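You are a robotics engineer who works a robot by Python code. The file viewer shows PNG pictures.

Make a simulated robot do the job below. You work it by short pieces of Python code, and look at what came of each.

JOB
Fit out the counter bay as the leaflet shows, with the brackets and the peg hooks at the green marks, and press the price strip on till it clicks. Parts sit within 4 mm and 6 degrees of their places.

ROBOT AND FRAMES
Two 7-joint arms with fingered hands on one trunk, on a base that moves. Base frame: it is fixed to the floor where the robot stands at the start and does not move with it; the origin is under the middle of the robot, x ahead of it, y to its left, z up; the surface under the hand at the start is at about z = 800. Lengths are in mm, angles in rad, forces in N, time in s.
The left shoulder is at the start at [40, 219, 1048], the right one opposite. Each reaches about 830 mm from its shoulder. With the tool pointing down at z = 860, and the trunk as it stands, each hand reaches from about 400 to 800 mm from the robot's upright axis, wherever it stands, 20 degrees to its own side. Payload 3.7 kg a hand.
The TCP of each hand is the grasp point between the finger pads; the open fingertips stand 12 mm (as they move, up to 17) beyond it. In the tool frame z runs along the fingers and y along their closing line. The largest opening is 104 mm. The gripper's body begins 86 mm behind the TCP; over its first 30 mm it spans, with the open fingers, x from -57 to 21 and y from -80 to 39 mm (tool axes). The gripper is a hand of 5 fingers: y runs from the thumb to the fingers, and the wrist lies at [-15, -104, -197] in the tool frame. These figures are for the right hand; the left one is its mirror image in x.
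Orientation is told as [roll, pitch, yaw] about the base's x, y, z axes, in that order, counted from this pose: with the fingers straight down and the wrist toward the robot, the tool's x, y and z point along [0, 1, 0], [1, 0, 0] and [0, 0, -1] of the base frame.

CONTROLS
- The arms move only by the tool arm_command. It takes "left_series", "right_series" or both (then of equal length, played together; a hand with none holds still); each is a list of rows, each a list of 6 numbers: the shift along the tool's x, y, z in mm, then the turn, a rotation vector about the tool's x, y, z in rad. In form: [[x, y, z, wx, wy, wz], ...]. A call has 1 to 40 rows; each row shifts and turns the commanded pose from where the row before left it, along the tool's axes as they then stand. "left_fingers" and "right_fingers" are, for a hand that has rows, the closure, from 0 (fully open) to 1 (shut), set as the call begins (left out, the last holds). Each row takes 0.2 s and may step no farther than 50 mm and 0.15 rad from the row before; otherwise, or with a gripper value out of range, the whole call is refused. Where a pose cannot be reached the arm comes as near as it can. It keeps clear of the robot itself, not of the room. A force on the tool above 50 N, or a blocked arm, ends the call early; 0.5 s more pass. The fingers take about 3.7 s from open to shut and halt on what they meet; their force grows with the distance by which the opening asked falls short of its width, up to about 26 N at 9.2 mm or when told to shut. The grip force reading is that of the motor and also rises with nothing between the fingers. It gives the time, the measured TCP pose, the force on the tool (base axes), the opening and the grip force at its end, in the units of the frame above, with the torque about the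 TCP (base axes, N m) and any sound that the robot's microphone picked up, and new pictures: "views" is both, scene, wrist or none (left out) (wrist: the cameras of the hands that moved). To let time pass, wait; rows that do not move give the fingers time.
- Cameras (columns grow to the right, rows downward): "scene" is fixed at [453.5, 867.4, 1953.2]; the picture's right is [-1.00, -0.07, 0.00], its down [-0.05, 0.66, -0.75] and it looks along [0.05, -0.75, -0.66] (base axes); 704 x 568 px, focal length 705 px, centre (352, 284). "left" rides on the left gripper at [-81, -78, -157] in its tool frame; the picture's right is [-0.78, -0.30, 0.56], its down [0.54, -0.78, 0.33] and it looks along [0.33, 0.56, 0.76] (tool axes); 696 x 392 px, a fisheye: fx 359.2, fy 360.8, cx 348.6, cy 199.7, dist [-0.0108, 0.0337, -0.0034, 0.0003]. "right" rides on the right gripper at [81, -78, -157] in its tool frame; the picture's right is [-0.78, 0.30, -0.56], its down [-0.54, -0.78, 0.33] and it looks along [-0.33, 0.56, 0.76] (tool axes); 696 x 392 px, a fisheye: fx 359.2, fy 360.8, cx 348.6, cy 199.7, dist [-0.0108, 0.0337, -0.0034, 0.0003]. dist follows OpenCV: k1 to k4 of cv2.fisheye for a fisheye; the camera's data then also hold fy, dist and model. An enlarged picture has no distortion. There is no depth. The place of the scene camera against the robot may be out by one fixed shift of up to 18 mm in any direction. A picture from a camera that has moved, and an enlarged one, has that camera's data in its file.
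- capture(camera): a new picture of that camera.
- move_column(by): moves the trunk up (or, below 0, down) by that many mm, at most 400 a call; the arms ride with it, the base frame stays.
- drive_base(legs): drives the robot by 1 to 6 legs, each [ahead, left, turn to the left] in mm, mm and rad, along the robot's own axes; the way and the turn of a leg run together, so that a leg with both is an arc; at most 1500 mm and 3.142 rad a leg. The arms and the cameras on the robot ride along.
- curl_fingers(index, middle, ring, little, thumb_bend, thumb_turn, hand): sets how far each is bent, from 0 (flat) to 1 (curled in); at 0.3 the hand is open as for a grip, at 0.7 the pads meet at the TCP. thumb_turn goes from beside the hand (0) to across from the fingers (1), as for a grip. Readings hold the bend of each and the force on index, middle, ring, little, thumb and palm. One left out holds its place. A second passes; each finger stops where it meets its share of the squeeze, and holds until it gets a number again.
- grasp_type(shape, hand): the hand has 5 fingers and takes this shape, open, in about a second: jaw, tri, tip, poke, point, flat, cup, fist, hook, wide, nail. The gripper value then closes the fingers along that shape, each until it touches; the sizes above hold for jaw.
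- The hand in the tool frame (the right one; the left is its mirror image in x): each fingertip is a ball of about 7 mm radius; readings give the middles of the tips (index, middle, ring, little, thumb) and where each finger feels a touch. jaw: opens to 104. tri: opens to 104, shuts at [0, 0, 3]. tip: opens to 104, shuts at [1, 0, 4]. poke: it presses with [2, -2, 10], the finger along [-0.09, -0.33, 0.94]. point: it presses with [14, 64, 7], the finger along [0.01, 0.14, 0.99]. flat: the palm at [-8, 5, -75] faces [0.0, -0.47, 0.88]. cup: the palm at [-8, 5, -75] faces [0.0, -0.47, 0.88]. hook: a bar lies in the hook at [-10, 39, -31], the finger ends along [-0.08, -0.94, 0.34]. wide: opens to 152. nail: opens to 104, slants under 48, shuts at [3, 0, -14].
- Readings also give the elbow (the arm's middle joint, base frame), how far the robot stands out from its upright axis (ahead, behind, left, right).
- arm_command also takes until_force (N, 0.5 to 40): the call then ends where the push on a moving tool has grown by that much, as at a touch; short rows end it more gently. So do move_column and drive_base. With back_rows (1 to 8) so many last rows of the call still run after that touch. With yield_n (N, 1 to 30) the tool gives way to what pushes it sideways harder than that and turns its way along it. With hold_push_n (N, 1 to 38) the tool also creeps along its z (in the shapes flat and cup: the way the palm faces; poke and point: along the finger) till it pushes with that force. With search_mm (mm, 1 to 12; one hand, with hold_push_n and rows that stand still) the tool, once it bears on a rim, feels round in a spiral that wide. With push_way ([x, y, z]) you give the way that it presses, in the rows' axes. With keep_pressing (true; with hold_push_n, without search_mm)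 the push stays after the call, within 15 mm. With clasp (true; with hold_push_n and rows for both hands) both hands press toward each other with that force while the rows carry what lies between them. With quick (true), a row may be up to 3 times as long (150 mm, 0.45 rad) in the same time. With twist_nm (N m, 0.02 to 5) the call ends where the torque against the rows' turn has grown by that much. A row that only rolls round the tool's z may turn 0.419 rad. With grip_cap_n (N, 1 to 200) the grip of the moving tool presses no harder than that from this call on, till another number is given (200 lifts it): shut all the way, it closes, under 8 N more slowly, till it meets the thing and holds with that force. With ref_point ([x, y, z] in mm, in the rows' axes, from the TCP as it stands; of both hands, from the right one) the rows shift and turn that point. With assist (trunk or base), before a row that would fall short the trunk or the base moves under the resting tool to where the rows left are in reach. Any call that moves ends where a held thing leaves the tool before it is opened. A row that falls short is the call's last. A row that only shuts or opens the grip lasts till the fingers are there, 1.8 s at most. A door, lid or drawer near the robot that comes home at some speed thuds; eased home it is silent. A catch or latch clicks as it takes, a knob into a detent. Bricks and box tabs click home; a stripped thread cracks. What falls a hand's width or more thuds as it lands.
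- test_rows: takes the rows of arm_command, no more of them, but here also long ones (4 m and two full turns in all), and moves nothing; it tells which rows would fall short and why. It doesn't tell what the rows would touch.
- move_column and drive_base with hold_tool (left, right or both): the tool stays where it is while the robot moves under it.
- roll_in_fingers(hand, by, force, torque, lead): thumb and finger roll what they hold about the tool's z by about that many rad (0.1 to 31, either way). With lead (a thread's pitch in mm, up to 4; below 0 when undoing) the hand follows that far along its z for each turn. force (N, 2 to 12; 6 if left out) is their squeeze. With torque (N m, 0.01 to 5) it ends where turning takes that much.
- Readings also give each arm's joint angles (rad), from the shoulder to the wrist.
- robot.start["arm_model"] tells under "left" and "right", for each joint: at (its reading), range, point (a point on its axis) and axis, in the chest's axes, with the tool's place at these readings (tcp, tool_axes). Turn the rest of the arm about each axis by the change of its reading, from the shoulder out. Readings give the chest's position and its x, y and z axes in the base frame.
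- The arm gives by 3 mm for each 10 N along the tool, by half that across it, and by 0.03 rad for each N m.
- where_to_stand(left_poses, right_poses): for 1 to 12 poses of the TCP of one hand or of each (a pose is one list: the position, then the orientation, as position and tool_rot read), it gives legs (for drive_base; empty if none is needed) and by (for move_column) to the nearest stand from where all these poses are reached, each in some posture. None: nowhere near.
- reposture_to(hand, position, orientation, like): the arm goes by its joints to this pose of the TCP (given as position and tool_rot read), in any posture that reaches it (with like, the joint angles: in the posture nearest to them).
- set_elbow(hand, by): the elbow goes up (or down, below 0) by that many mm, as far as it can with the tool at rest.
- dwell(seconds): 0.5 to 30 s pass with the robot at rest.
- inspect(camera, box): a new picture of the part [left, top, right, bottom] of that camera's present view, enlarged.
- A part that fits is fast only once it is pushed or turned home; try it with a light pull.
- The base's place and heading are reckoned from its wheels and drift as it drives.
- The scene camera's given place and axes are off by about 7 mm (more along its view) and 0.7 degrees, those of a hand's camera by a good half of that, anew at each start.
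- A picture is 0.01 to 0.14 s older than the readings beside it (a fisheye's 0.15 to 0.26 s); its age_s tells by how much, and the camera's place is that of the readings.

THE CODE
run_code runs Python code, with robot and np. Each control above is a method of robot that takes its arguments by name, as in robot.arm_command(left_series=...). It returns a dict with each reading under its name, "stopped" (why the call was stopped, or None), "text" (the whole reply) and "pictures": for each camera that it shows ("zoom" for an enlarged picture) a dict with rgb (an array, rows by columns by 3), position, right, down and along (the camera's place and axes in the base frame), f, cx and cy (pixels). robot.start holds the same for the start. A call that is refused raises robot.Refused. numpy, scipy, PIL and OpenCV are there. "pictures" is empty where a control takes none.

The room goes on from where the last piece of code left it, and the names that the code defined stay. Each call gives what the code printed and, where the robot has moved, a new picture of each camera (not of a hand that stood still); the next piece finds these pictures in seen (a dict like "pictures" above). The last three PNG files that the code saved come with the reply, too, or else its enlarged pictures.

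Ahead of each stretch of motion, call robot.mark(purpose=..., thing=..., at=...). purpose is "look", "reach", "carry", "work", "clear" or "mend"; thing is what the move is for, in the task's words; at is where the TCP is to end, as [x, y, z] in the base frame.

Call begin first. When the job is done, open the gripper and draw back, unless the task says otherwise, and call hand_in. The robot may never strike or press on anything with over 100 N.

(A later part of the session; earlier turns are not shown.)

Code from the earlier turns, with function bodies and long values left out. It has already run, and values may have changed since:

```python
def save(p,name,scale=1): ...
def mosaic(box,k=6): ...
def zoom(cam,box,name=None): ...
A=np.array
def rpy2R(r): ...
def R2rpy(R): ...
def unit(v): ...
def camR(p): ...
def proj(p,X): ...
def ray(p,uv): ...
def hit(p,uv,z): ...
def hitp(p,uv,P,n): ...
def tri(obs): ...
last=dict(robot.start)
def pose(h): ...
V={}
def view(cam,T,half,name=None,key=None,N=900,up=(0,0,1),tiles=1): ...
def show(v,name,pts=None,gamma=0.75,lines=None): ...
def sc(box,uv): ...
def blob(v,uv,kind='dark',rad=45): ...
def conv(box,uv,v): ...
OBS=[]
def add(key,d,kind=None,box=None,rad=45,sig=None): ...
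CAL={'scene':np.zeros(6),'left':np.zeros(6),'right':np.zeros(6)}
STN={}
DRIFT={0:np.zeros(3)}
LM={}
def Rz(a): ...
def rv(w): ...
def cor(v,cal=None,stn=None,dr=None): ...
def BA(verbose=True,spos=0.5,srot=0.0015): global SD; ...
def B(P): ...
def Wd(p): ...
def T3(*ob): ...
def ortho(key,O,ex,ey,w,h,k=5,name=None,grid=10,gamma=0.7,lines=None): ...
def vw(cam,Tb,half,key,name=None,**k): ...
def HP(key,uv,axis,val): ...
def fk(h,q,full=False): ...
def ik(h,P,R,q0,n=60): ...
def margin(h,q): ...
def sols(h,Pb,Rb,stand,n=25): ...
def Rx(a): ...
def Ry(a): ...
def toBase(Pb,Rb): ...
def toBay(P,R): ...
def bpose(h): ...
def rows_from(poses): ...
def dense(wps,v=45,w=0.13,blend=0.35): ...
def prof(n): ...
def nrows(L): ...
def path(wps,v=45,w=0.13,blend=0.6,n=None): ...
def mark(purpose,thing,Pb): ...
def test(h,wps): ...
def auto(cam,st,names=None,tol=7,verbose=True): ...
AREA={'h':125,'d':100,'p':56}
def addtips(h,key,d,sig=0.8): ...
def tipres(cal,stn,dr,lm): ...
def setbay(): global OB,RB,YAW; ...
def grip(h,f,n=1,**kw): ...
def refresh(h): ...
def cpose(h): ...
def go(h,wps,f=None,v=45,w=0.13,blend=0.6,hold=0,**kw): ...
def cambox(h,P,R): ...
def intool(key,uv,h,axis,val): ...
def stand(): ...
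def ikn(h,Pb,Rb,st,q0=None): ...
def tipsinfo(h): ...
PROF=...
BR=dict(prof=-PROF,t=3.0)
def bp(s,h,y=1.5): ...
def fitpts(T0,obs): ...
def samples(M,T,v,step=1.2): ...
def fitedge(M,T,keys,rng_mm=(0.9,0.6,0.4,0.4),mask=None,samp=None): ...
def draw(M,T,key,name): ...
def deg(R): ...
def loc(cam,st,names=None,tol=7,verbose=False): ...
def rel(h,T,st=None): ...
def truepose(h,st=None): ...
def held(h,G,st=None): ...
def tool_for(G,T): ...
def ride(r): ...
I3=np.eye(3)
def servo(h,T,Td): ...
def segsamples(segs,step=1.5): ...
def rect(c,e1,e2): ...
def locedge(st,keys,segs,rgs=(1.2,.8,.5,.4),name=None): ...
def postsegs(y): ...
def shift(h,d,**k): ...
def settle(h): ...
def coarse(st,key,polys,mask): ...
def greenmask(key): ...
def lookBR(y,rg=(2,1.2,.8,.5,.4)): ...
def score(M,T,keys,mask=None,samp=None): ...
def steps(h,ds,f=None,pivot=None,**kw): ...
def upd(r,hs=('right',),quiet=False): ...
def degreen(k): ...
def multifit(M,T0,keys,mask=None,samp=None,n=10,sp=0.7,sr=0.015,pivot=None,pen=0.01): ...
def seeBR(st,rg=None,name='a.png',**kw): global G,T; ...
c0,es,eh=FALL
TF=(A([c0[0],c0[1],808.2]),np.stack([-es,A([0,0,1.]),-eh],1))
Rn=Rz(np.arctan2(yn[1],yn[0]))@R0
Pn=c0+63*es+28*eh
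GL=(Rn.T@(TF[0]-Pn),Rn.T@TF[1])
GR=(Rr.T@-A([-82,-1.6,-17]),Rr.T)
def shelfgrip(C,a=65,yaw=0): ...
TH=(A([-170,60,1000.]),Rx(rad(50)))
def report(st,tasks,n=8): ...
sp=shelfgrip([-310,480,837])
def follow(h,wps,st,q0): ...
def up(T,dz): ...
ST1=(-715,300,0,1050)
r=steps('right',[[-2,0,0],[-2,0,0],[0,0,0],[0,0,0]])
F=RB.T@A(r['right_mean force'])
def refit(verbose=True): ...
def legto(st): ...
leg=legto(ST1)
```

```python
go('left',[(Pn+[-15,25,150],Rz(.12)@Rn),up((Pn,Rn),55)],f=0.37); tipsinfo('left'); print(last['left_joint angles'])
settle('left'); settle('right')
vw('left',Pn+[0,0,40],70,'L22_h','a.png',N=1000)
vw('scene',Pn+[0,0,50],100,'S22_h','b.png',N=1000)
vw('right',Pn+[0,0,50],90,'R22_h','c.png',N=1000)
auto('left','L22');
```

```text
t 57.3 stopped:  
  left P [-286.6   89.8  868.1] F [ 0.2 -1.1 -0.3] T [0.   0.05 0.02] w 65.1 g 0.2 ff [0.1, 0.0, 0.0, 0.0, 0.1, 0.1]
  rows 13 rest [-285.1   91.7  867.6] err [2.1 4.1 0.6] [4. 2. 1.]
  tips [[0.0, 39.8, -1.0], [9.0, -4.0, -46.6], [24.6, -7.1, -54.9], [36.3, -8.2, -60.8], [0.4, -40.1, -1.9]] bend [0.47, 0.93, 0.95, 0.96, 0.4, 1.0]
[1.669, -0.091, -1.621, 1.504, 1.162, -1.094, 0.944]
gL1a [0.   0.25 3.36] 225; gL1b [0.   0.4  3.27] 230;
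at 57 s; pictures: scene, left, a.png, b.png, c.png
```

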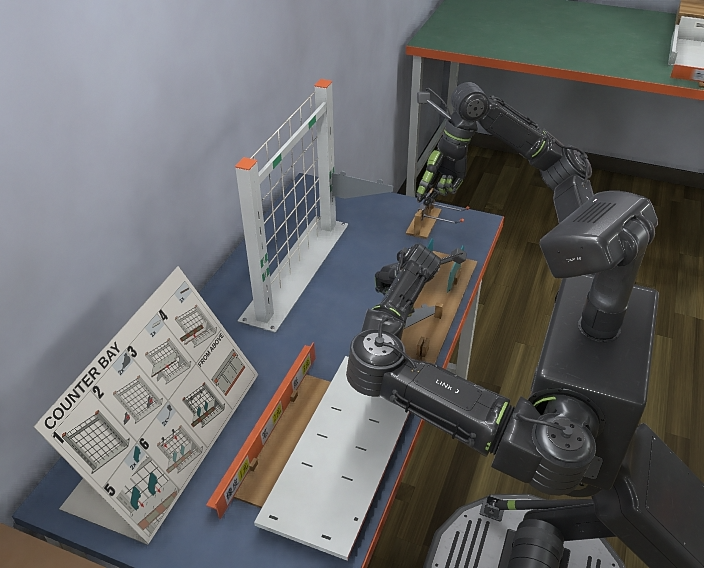

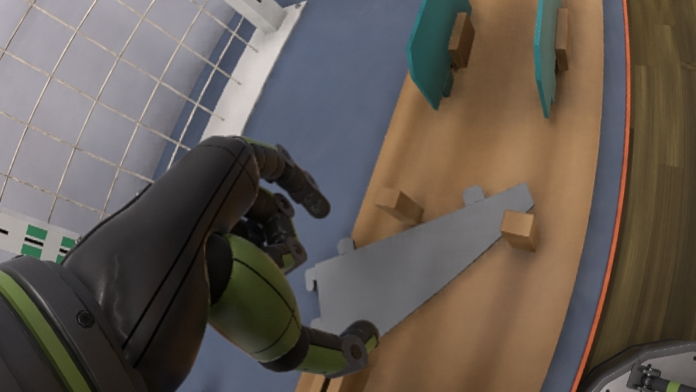

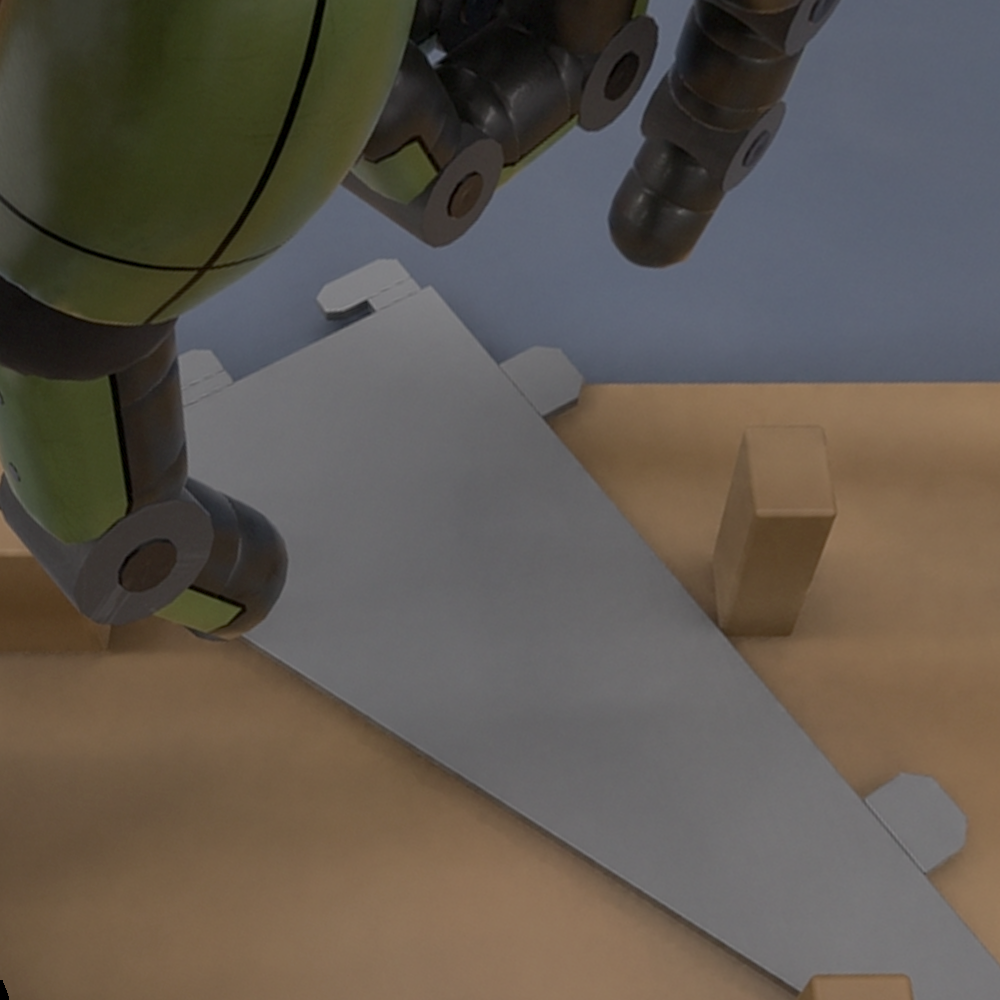

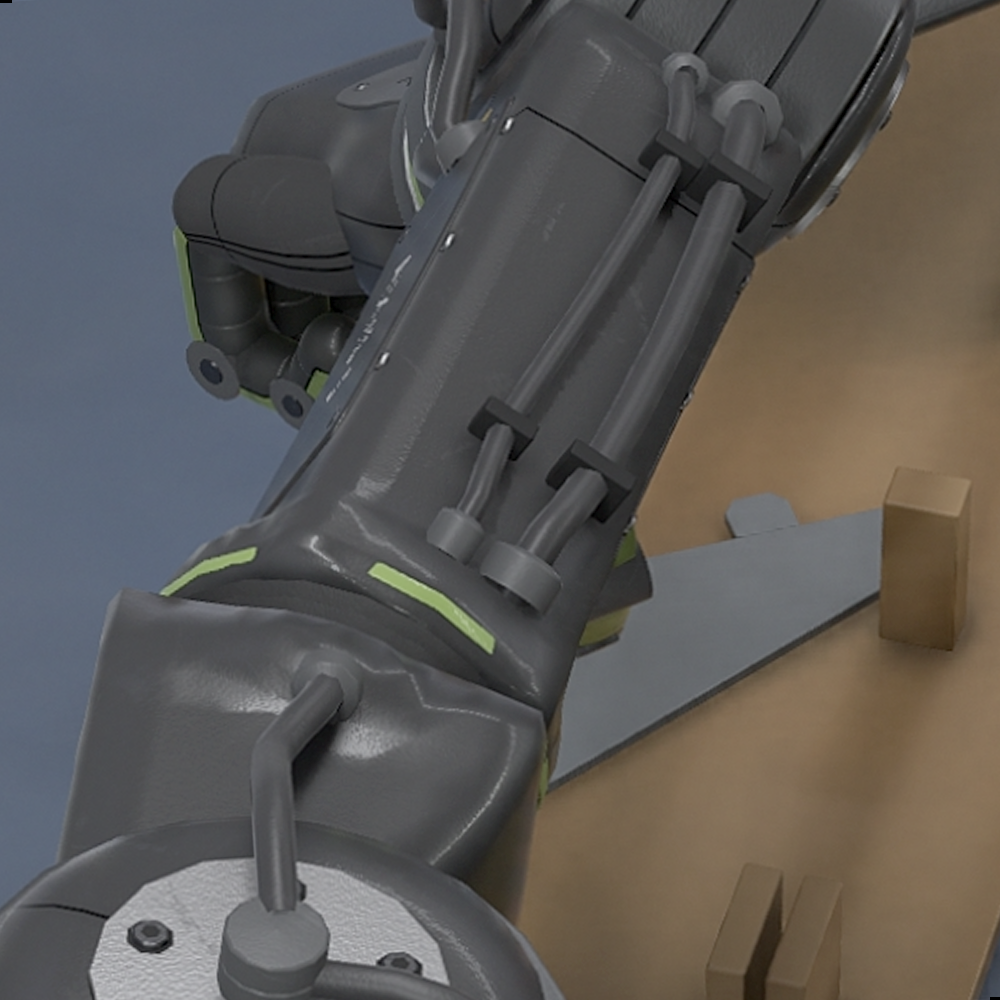

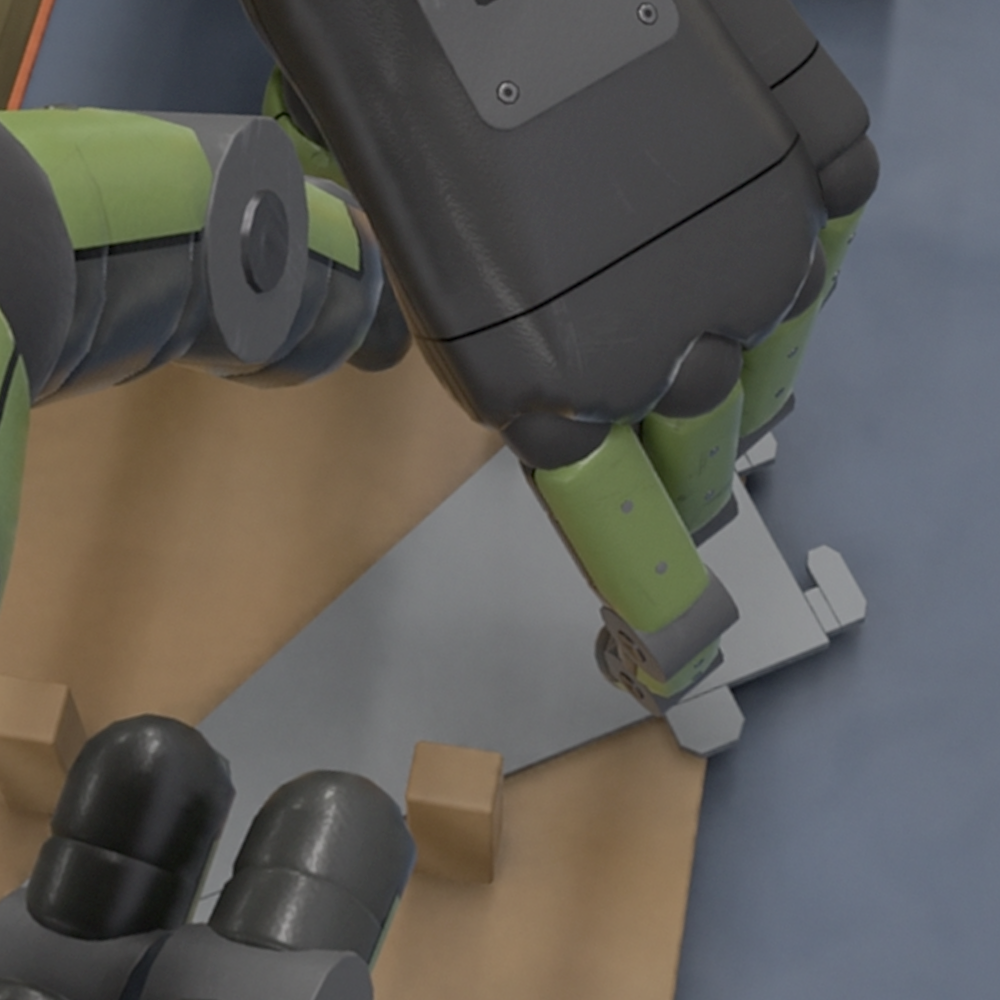

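```python
add('L3_fall',dict(fb0=(362,360),xA=(644,397),xB=(687,380),xC=(719,430),xD=(675,451)),sig=2)
add('S3_fall',dict(fb0=(210,577),xA=(523,365),xB=(538,331),xC=(603,343),xD=(590,377)),sig=2)
add('R4_fall',dict(fb0=(469,322)),sig=2)
add('L22_h',dict(fb0=(429,286),xA=(747,427),xB=(823,426),xC=(836,515),xD=(756,516)),sig=2.5)
V['R22_h']['st']='R21'
add('R22_h',dict(fb0=(829,640),xA=(503,755),xB=(498,816),xC=(407,804),xD=(418,742)),sig=2.5)
addtips('left','L22_h',{0:(653,224),4:(229,572)})
refit(); print(tipres(CAL,STN,DRIFT,LM).round(1)[-4:])
print('index tip',intool('L22_h',(653,224),'left',0,0),'DIP',intool('L22_h',(756,151),'left',0,-8),'thumb tip',intool('L22_h',(229,572),'left',0,0),'IP',intool('L22_h',(147,566),'left',0,-8))
vw('left',Pn+[-10,-10,0],100,'L22_br',None,N=1200,tiles=2)
TF=multifit(BR,TF,['L22_br','R22_h','L3_fall'],pivot=Pn); print(TF[0],TF[1]); draw(BR,TF,'L22_br','a.png')
P,R=truepose('left','L22'); print(P,cpose('left')[0],bpose('left')[0])
vw('left',P+R@A([0,-40,-4]),18,'L22_t','b.png',N=700,up=-RB@R[:,2]); vw('left',P+R@A([0,42,-4]),18,'L22_i','c.png',N=700);
```

```text
[ 676.411 -496.652    0.906] -0.3073804185971667
scene [-3.447 -7.418  0.123] [-2.078 -7.486  2.151] [2.293 1.064 1.792]
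left [-3.24  -3.228  1.015] [-1.68  -2.19   4.153] [0.571 0.618 0.703]
right [-2.671 -5.666 -1.533] [-4.005  8.998  1.893] [0.385 0.384 0.476]
{'R20': ([-0.1, 0.4, 0.7], [0.8, 0.7, -0.1]), 'L21': ([-0.2, 0.4, 0.5], [0.6, -0.7, -0.5]), 'R21': ([1.2, -0.3, -0.1], [-0.3, -0.5, -0.0]), 'L22': ([-0.8, -0.1, -1.0], [0.2, 2.7, -0.7])} {0: array([0., 0., 0.]), 1: array([-1.134,  0.447,  0.003])}
[ 1.3  0.8 -0.9 -0.9]
index tip [ 0.    39.13   0.293] DIP [ -8.     49.494 -12.24 ] thumb tip [  0.    -39.702   2.827] IP [ -8.    -52.159 -23.724]
score 1.764
[-219.004   98.822  808.561] [[ 0.836  0.007  0.549]
 [ 0.549 -0.009 -0.836]
 [-0.001  1.    -0.012]]
[-285.684   91.433  866.01 ] [-286.621   87.796  866.775] [-284.52    91.944  867.333]
at 57 s; pictures: a.png, b.png, c.png
```

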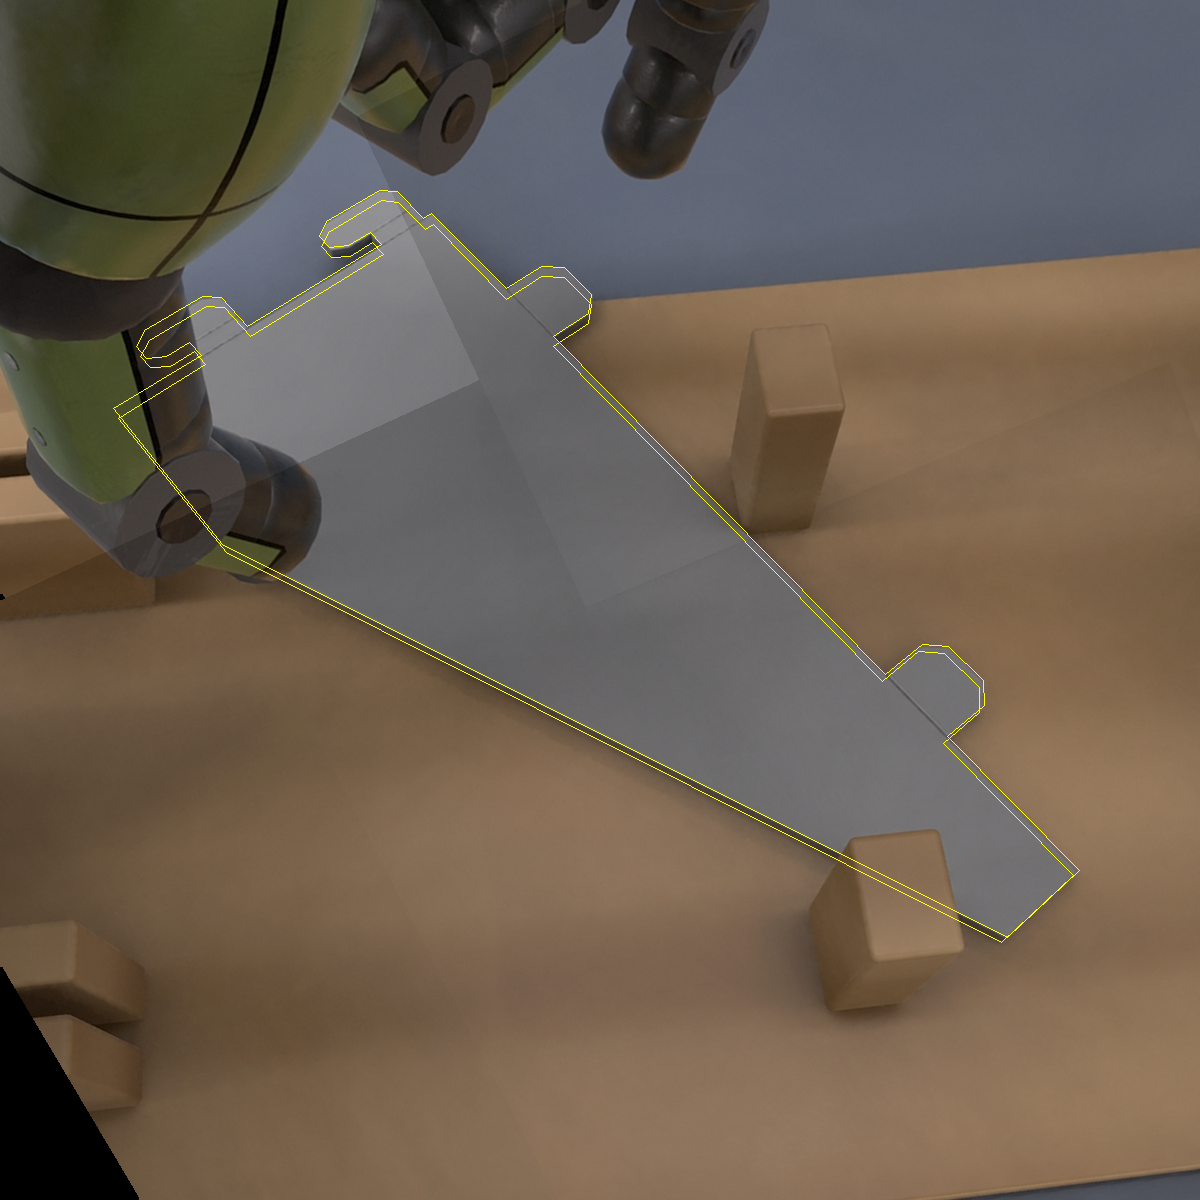

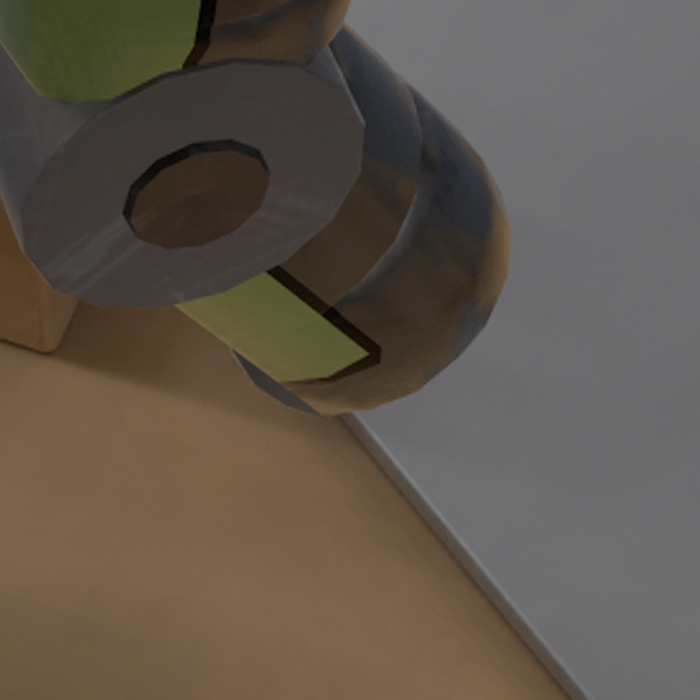

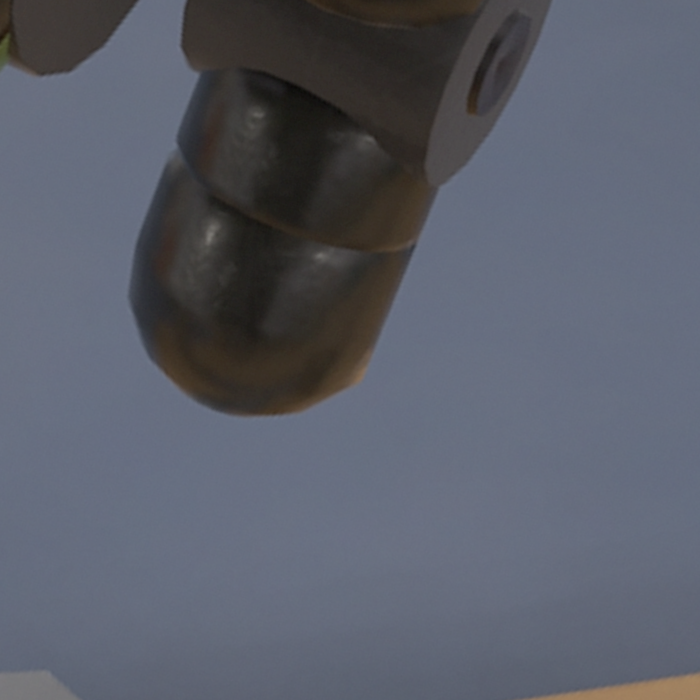

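```python
TF=(A([TF[0][0],TF[0][1],808.3]),np.stack([-es,A([0,0,1.]),-eh],1))
Pn=TF[0]+63.2*es+28*eh; Pn[2]=817
tp=truepose('left','L22'); mark('mend','fallen bracket',Pn-[0,0,6])
go('left',[servo('left',tp,(Pn,Rn))],f=0.47,v=18,hold=2); tipsinfo('left')
def partsegs(M,T,side=1):
    p=M['prof']; X=T[0]+np.stack([p[:,0],np.full(len(p),side*M['t']/2),p[:,1]],1)@T[1].T; return list(zip(X,np.roll(X,-1,0)))
def lookflat(st):
    settle('left'); vw('left',[*Pn[:2],810],75,st+'_br',None,N=1100)
    locedge(st,[st+'_br'],partsegs(BR,TF),(2.5,1.6,1,.6,.4))
    P,R=truepose('left',st); tips=[P+R@A(last['left_fingertips'][i]) for i in(0,4)]
    print('tcp',P,'tips (s,h,z)',[A([(t-TF[0])@es,(t-TF[0])@eh,t[2]]).round(1) for t in tips])
    t=tips[1]-TF[0]; print('gap of centres to edges',-(tips[0]-TF[0])@eh,(t@eh-(70-(t@es-35)*54/130))*np.cos(np.arctan(54/130)))
    show(cor(V[st+'_br']),'a.png',Wd(tips),lines=[Wd(A(s)) for s in partsegs(BR,TF)])
    vw('right',[*Pn[:2],812],55,st+'R_x','b.png',N=900)
lookflat('L23')
```

```text
t 58.7 stopped:  
  left P [-287.    85.4  818.8] F [ 0.3 -0.4  0.4] T [ 0.02  0.03 -0.01] w 54.9 g 0.0 ff [0.0, 0.0, 0.0, 0.0, 0.0, 0.0]
  rows 7 rest [-287.3   86.7  819.8] err [0.8 2.9 2.1] [ 3. -1.  3.]
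  tips [[-0.9, 34.3, -9.2], [9.3, -3.7, -48.7], [25.1, -7.7, -56.1], [37.1, -8.4, -62.2], [-0.8, -34.4, -9.8]] bend [0.54, 0.93, 0.95, 0.96, 0.38, 1.0]
locedge L23 [88] [-1.18  0.18  0.71] [-5.2  2.   1.9] med 0.071
tcp [-288.78    86.325  820.321] tips (s,h,z) [array([ 59.1,  -5.8, 829.7]), array([ 72.8,  61.6, 829.9])]
gap of centres to edges 5.761402904157036 6.715425031154116
at 59 s; pictures: scene, left, a.png, b.png
```

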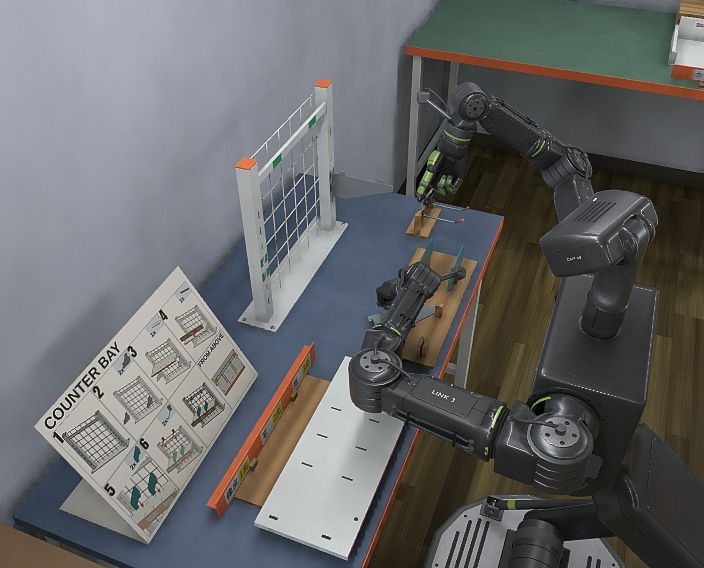

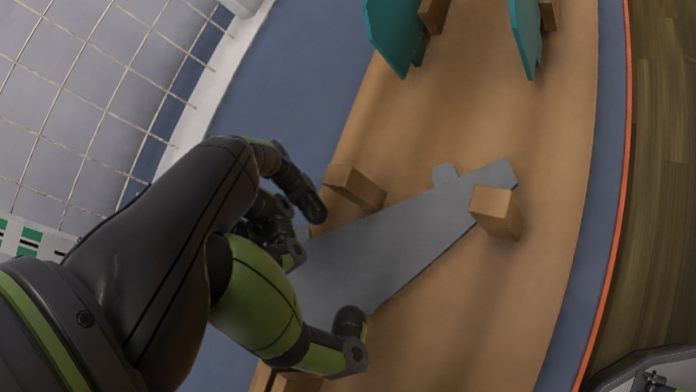

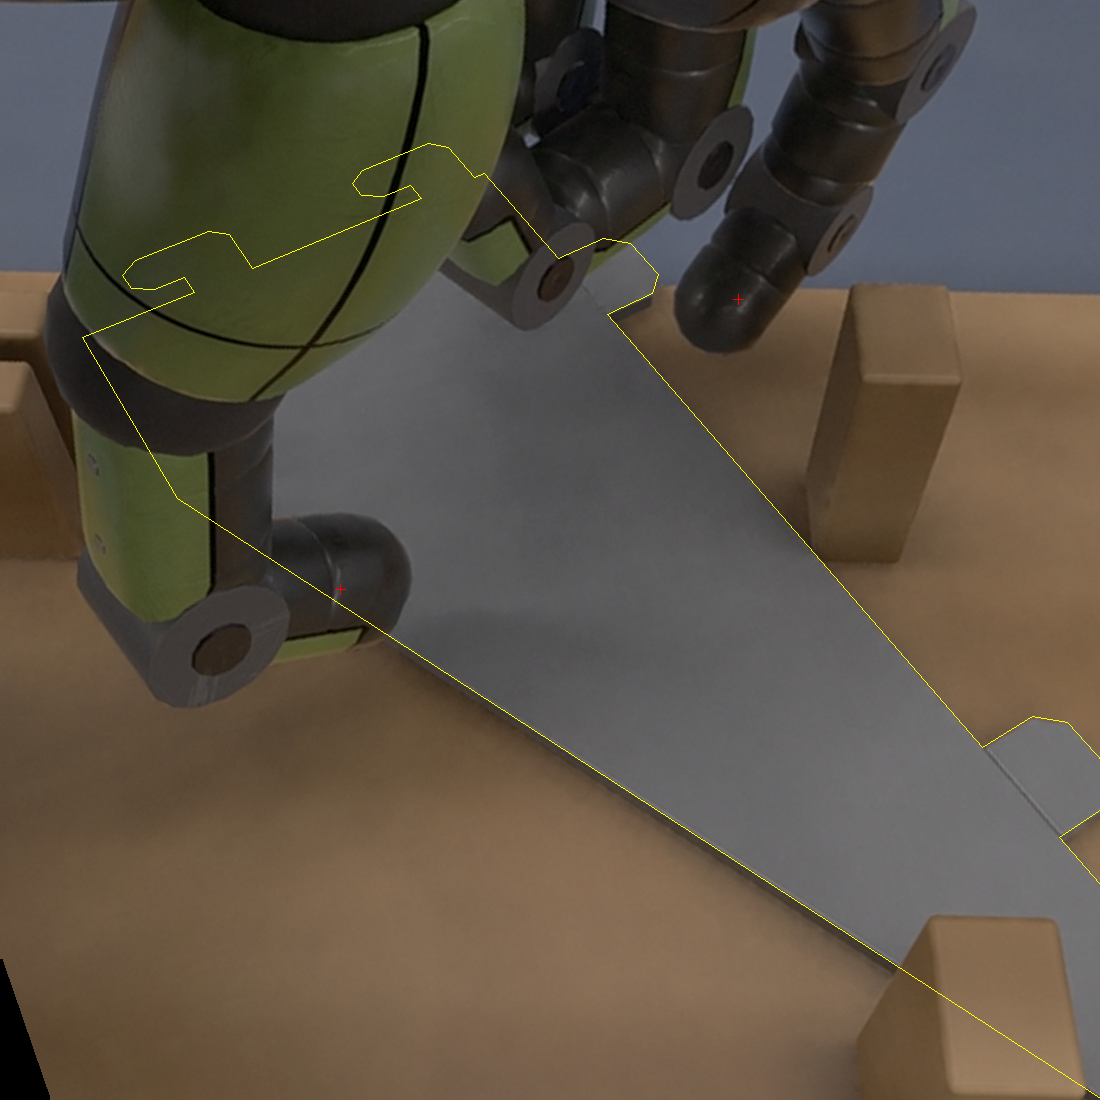

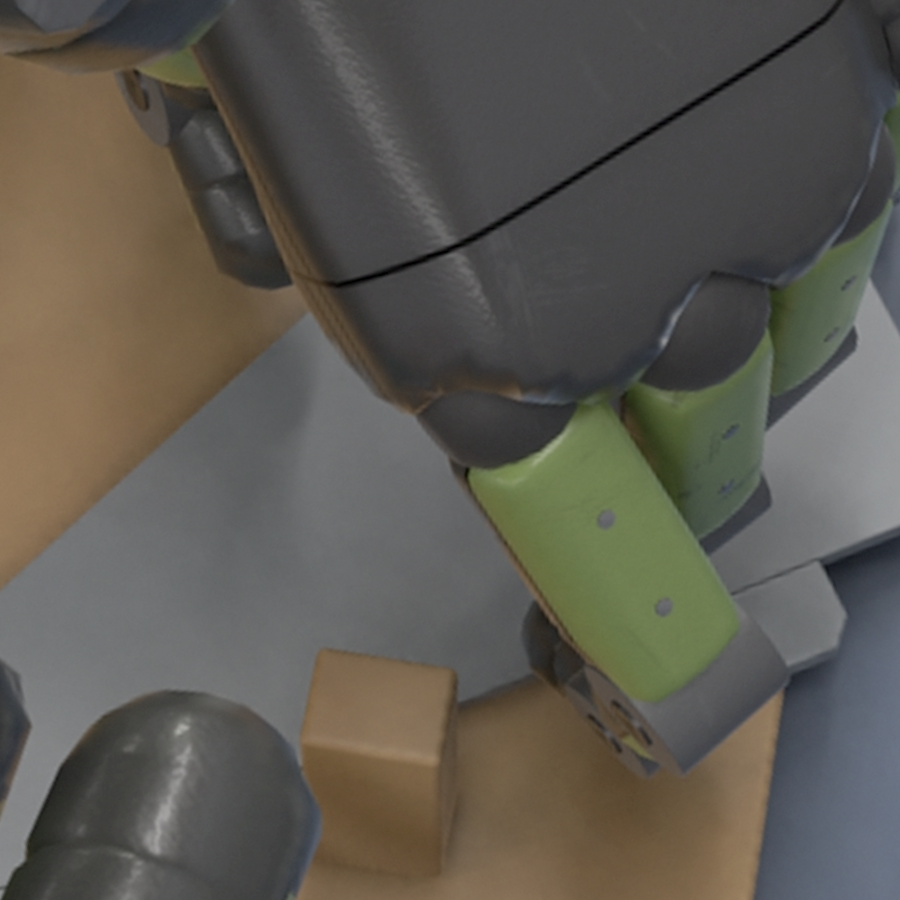

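```python
p=PROF; cr=p[:,0]*np.roll(p[:,1],-1)-np.roll(p[:,0],-1)*p[:,1]; COM=((p+np.roll(p,-1,0))*cr[:,None]).sum(0)/3/cr.sum(); print(COM)
d=-es*2.5
steps('left',[d/2+[0,0,-4],d/2+[0,0,-5],[0,0,-2]])
r=steps('left',[[0,0,0]]*7,hold_push_n=3); tipsinfo('left')
lookflat('L24')
```

```text
[63.301 26.501]
t 59.8 stopped:  
  left P [-285.1   85.8  808.7] F [ 0.2  0.8 -0.1] T [-0.01  0.03 -0.02] w 54.9 g 0.0 ff [0.1, 0.0, 0.0, 0.1, 0.1, 0.0]
  rest [-284.3   87.7  808.5] cmd [-286.    85.2  806.8]
t 61.5 stopped:  {'left_touch': [None, None, None, None, [4.0, -31.8, -0.2]]}
  left P [-285.6   87.5  806.6] F [-0.1  0.3  2.5] T [0.06 0.1  0.  ] w 55.1 g 0.1 ff [0.0, 0.0, 0.0, 0.2, 3.4, 0.0]
  rest [-284.6   86.3  806.4] cmd [-284.6   86.3  806.4]
  tips [[-0.1, 33.5, -8.3], [9.3, -3.7, -48.7], [25.1, -7.7, -56.1], [37.1, -8.4, -62.2], [-0.8, -34.4, -9.8]] bend [0.54, 0.93, 0.95, 0.96, 0.38, 1.0]
locedge L24 [94] [-1.7   1.33  1.21] [-1.5  1.4  3.5] med 0.086
tcp [-286.51    87.835  807.419] tips (s,h,z) [array([ 55.8,  -4.8, 815.8]), array([ 70.1,  61.5, 817.1])]
gap of centres to edges 4.844428896838011 5.65148601737488
at 61 s; pictures: scene, left, a.png, b.png
```

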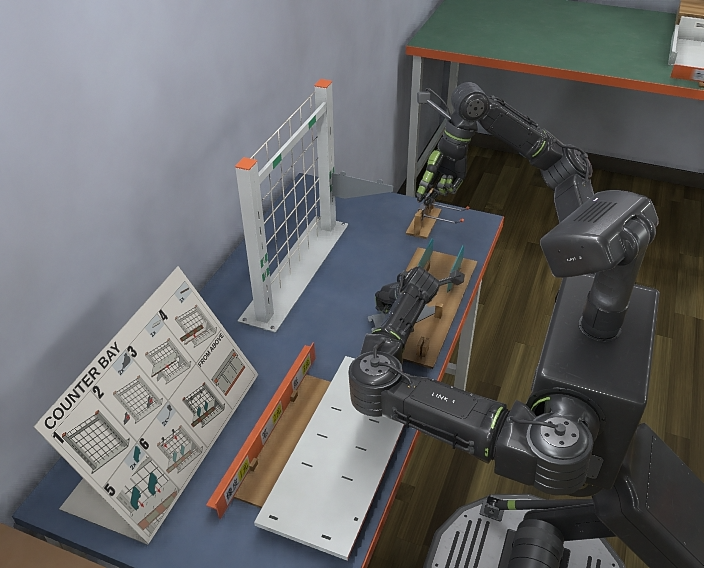

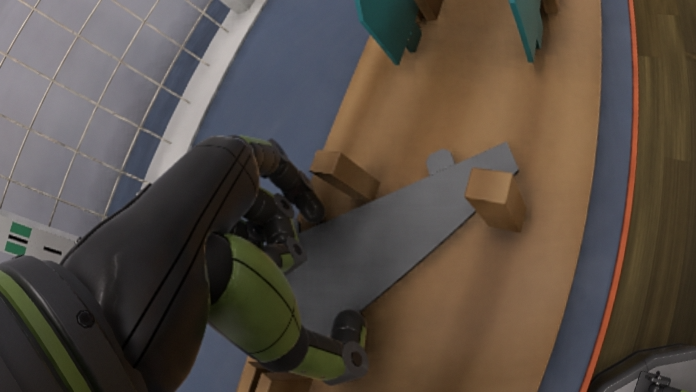

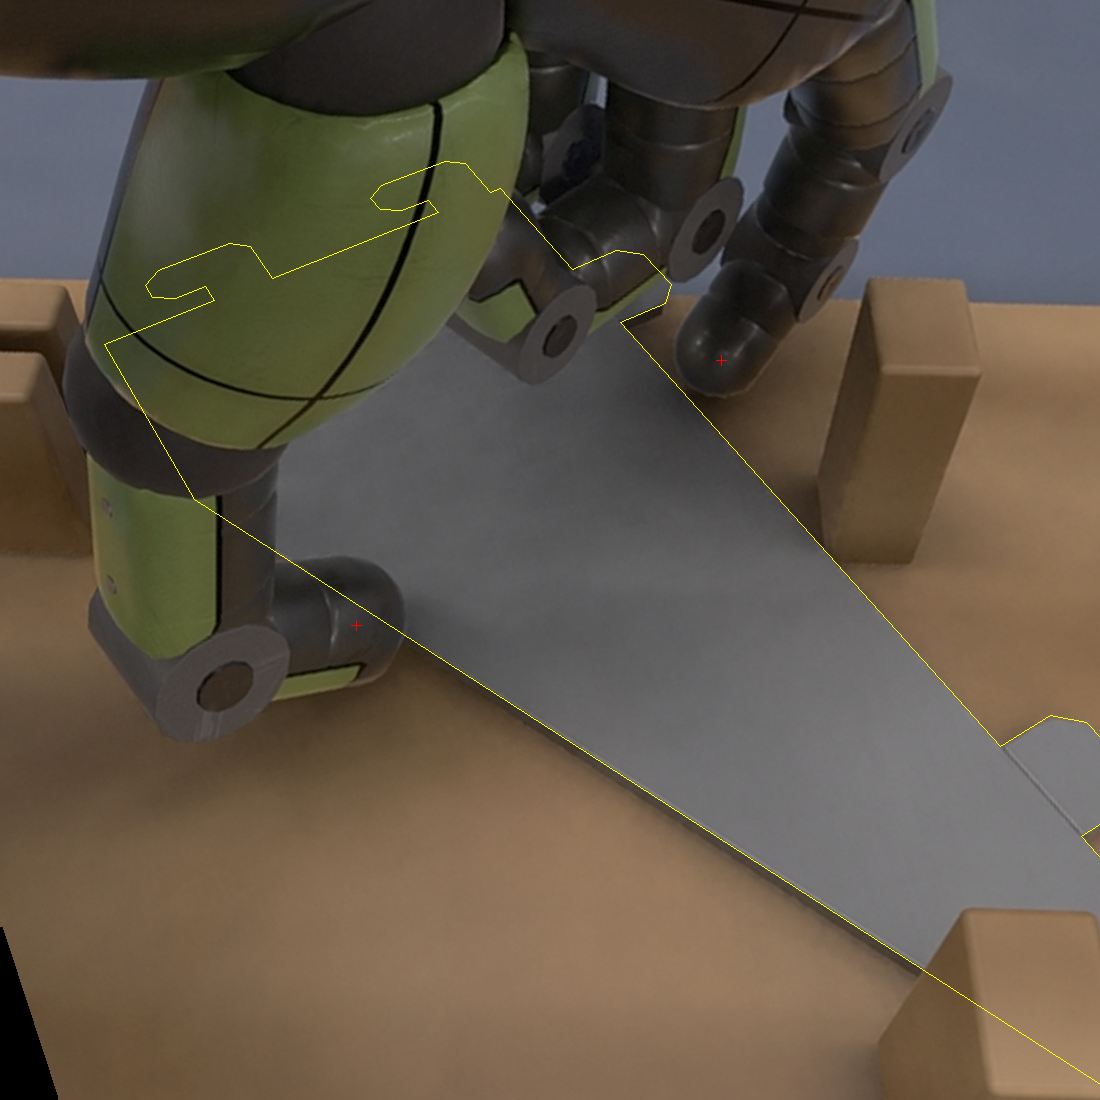

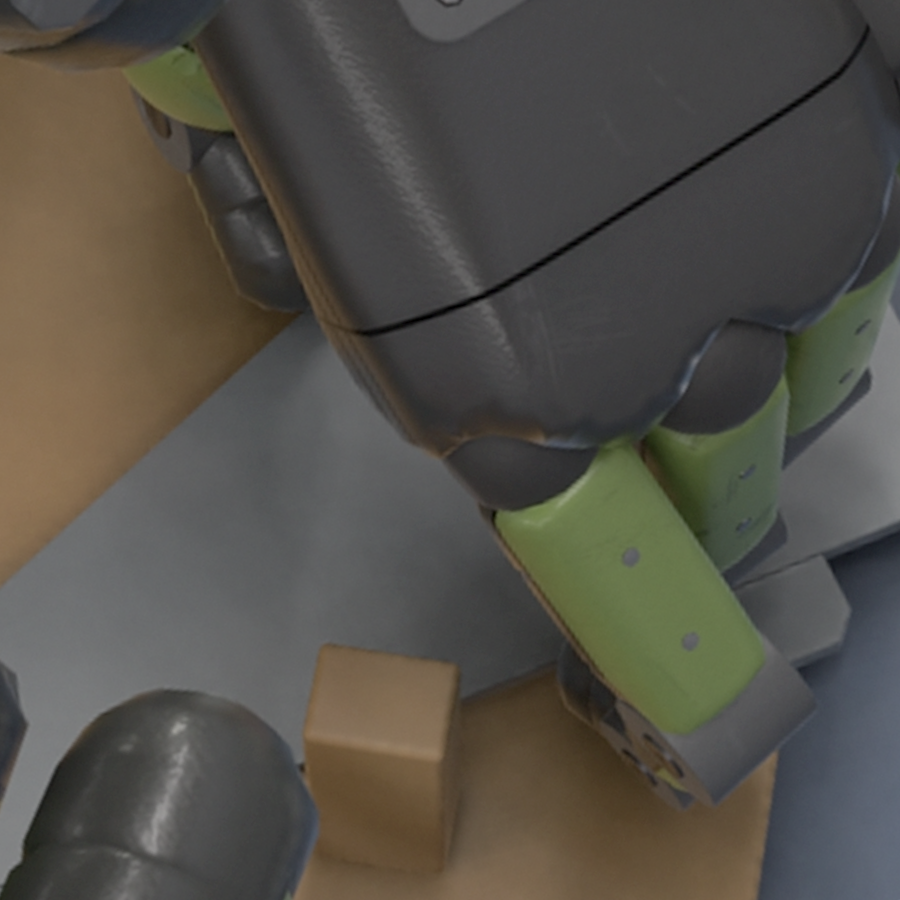

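```python
P,R=bpose('left'); ax=np.cross(R[:,1],[0,0,-1])
r=steps('left',[[0,0,-0.5,*(ax*0.9)]]+[[0,0,0]]*5,pivot=P+R@A([0,-32,0]),hold_push_n=8); tipsinfo('left')
```

```text
t 62.8 stopped:  {'left_touch': [[-4.4, 33.1, -1.2], None, None, None, [4.6, -33.1, 0.5]]}
  left P [-285.3   87.2  806.4] F [-0.   0.6  7.4] T [-0.01  0.02  0.  ] w 55.1 g 0.2 ff [4.1, 0.0, 0.0, 0.0, 4.0, 0.1]
  rest [-283.7   87.4  806.5] cmd [-283.7   87.4  806.5]
  tips [[-0.1, 33.5, -8.3], [9.3, -3.7, -48.7], [25.1, -7.7, -56.1], [37.1, -8.4, -62.2], [0.1, -35.6, -9.8]] bend [0.54, 0.93, 0.95, 0.96, 0.38, 1.0]
at 63 s; pictures: scene
```

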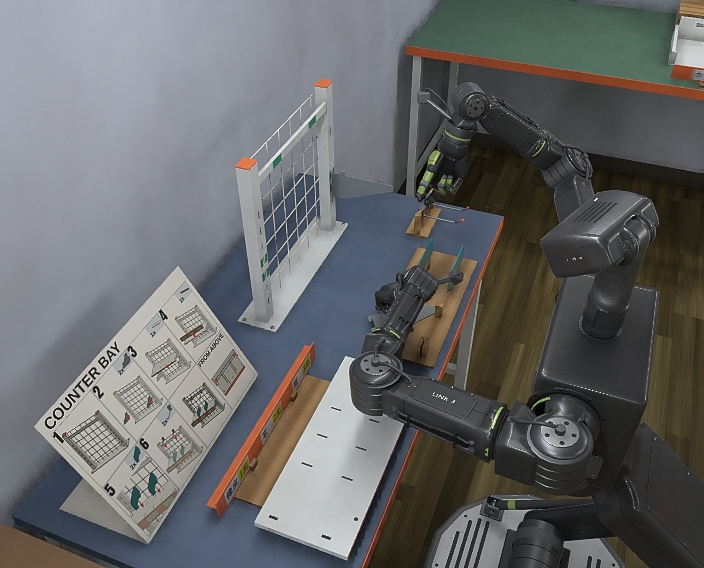

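```python
r=steps('left',[[0,0,0]]*5,f=0.515,hold_push_n=8,grip_cap_n=10); tipsinfo('left')
lookflat('L25')
```

```text
t 64.2 stopped:  {'left_touch': [[-0.4, 29.8, -2.9], None, None, None, [3.3, -30.8, -3.2]]}
  left P [-284.6   86.   806.6] F [-1.2  1.1  7.7] T [0.01 0.01 0.02] w 53.9 g 4.9 ff [6.1, 0.0, 0.0, 0.0, 6.3, 0.0]
  rest [-285.2   87.3  805.5] cmd [-285.2   87.3  805.5]
  tips [[0.6, 32.3, -10.6], [7.8, -3.7, -53.7], [25.3, -5.3, -60.6], [35.1, -7.0, -67.0], [-0.1, -34.4, -10.4]] bend [0.57, 0.97, 0.99, 1.0, 0.38, 1.0]
locedge L25 [89] [-1.06  0.73  0.35] [-4.1 -0.4  0. ] med 0.073
tcp [-286.236   87.414  805.927] tips (s,h,z) [array([ 55.3,  -4.1, 816.5]), array([ 69.3,  61.2, 816.4])]
gap of centres to edges 4.075474795091397 4.9847597939473856
at 64 s; pictures: scene, a.png, b.png
```

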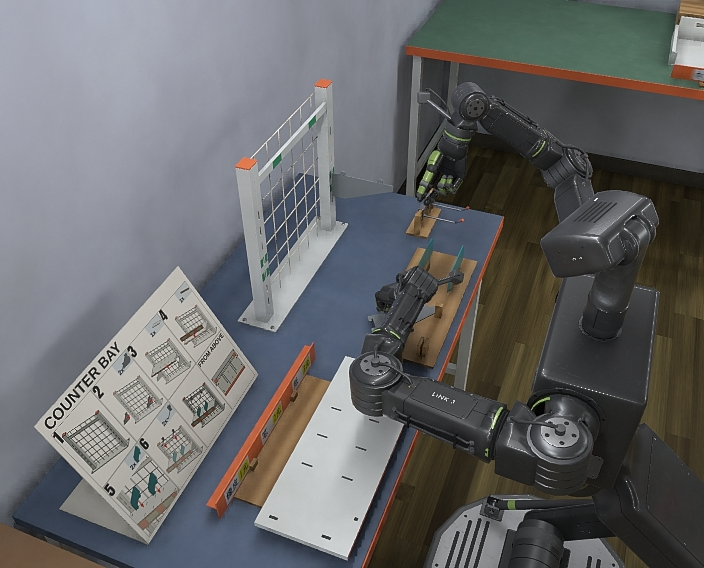

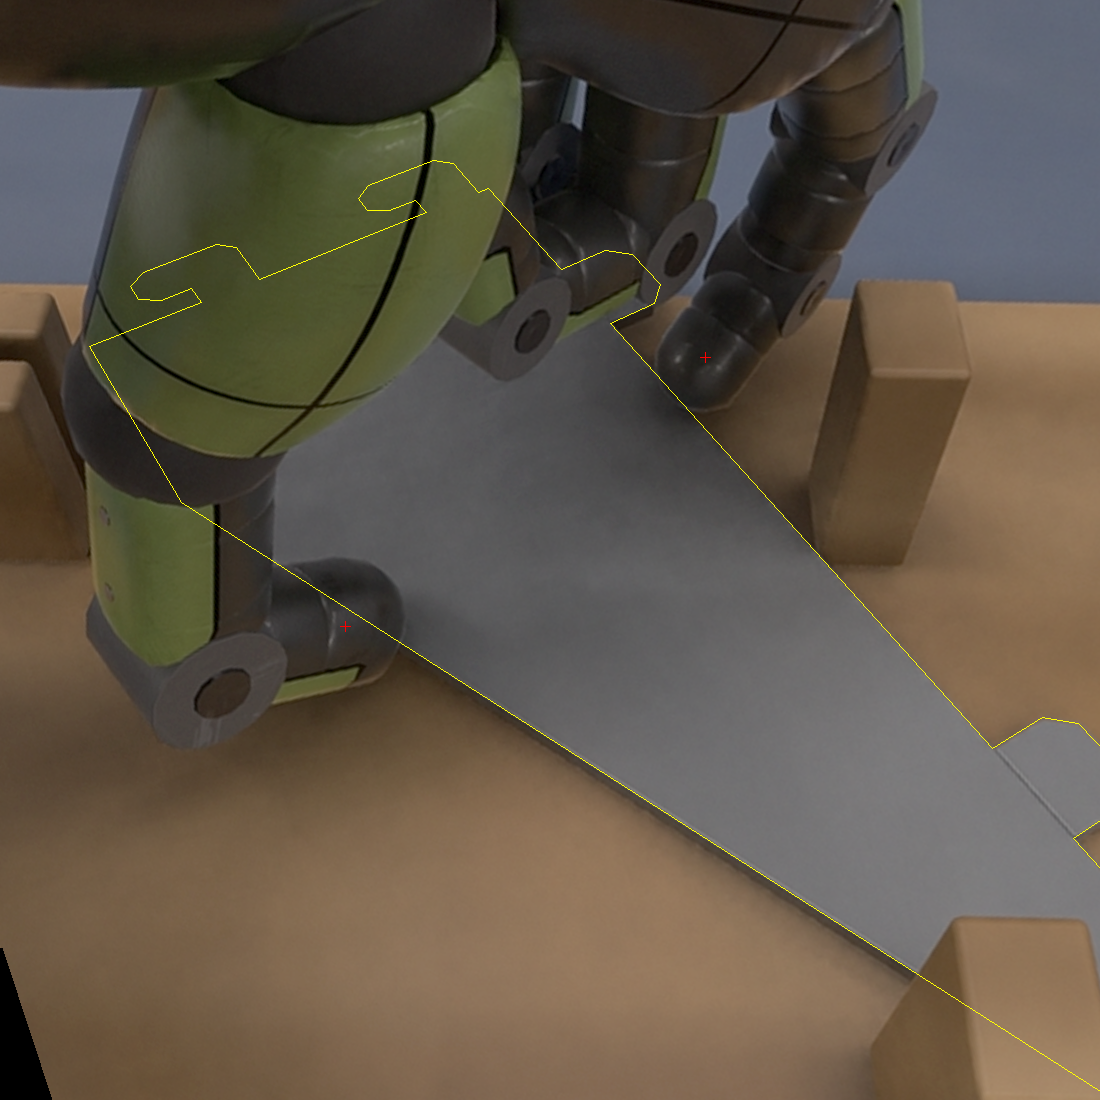

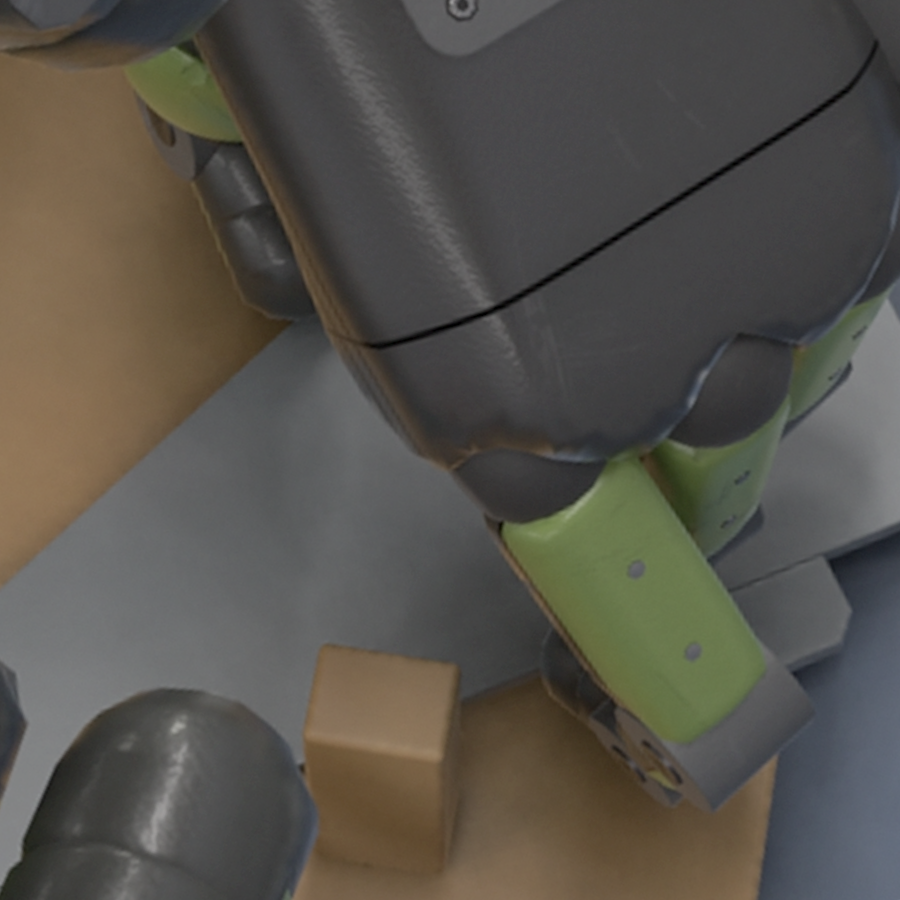

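```python
r=steps('left',[[0,0,0]]*4,f=1.0,hold_push_n=8,grip_cap_n=10); tipsinfo('left')
r=steps('left',[[0,0,2],[0,0,3],[0,0,3],[0,0,2],[0,0,0],[0,0,0],[0,0,0]]); tipsinfo('left')
settle('left'); settle('right')
P,R=bpose('left')
vw('left',P+[-10,-10,0],90,'L26_br','a.png',N=1100,tiles=2); vw('right',P,90,'R26_br','b.png',N=1000); V['R26_br']['st']='R21'
```

```text
t 65.2 stopped:  {'left_touch': [[-0.2, 28.8, -2.8], None, None, None, [3.0, -31.3, -2.8]]}
  left P [-284.6   86.   806.6] F [-0.5  0.8  8. ] T [-0.03 -0.01  0.05] w 53.9 g 4.9 ff [6.0, 0.0, 0.1, 0.0, 6.4, 0.0]
  rest [-285.3   87.3  805.6] cmd [-285.3   87.3  805.6]
  tips [[0.6, 32.3, -10.6], [7.8, -3.7, -53.7], [25.3, -5.3, -60.6], [35.1, -7.0, -67.0], [-0.1, -34.4, -10.4]] bend [0.57, 0.97, 0.99, 1.0, 0.38, 1.0]
t 66.5 stopped: stopped in row 6 (left hand): the held thing left the tool; the commanded pose is now the measured one 
  left P [-285.4   87.6  812.1] F [-0.2 -0.3  0.6] T [-0.01 -0.01 -0.04] w 43.7 g 0.1 ff [0.0, 0.0, 0.1, 0.0, 0.1, 0.0]
  rest [-284.6   88.3  810.4] cmd [-286.4   86.1  814.5]
  tips [[-0.4, 26.9, -13.1], [9.0, -3.3, -52.4], [24.8, -7.6, -59.3], [37.2, -7.1, -64.5], [-0.6, -27.9, -13.1]] bend [0.64, 0.96, 0.98, 0.99, 0.4, 1.0]
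at 68 s; pictures: scene, left, a.png, b.png
```

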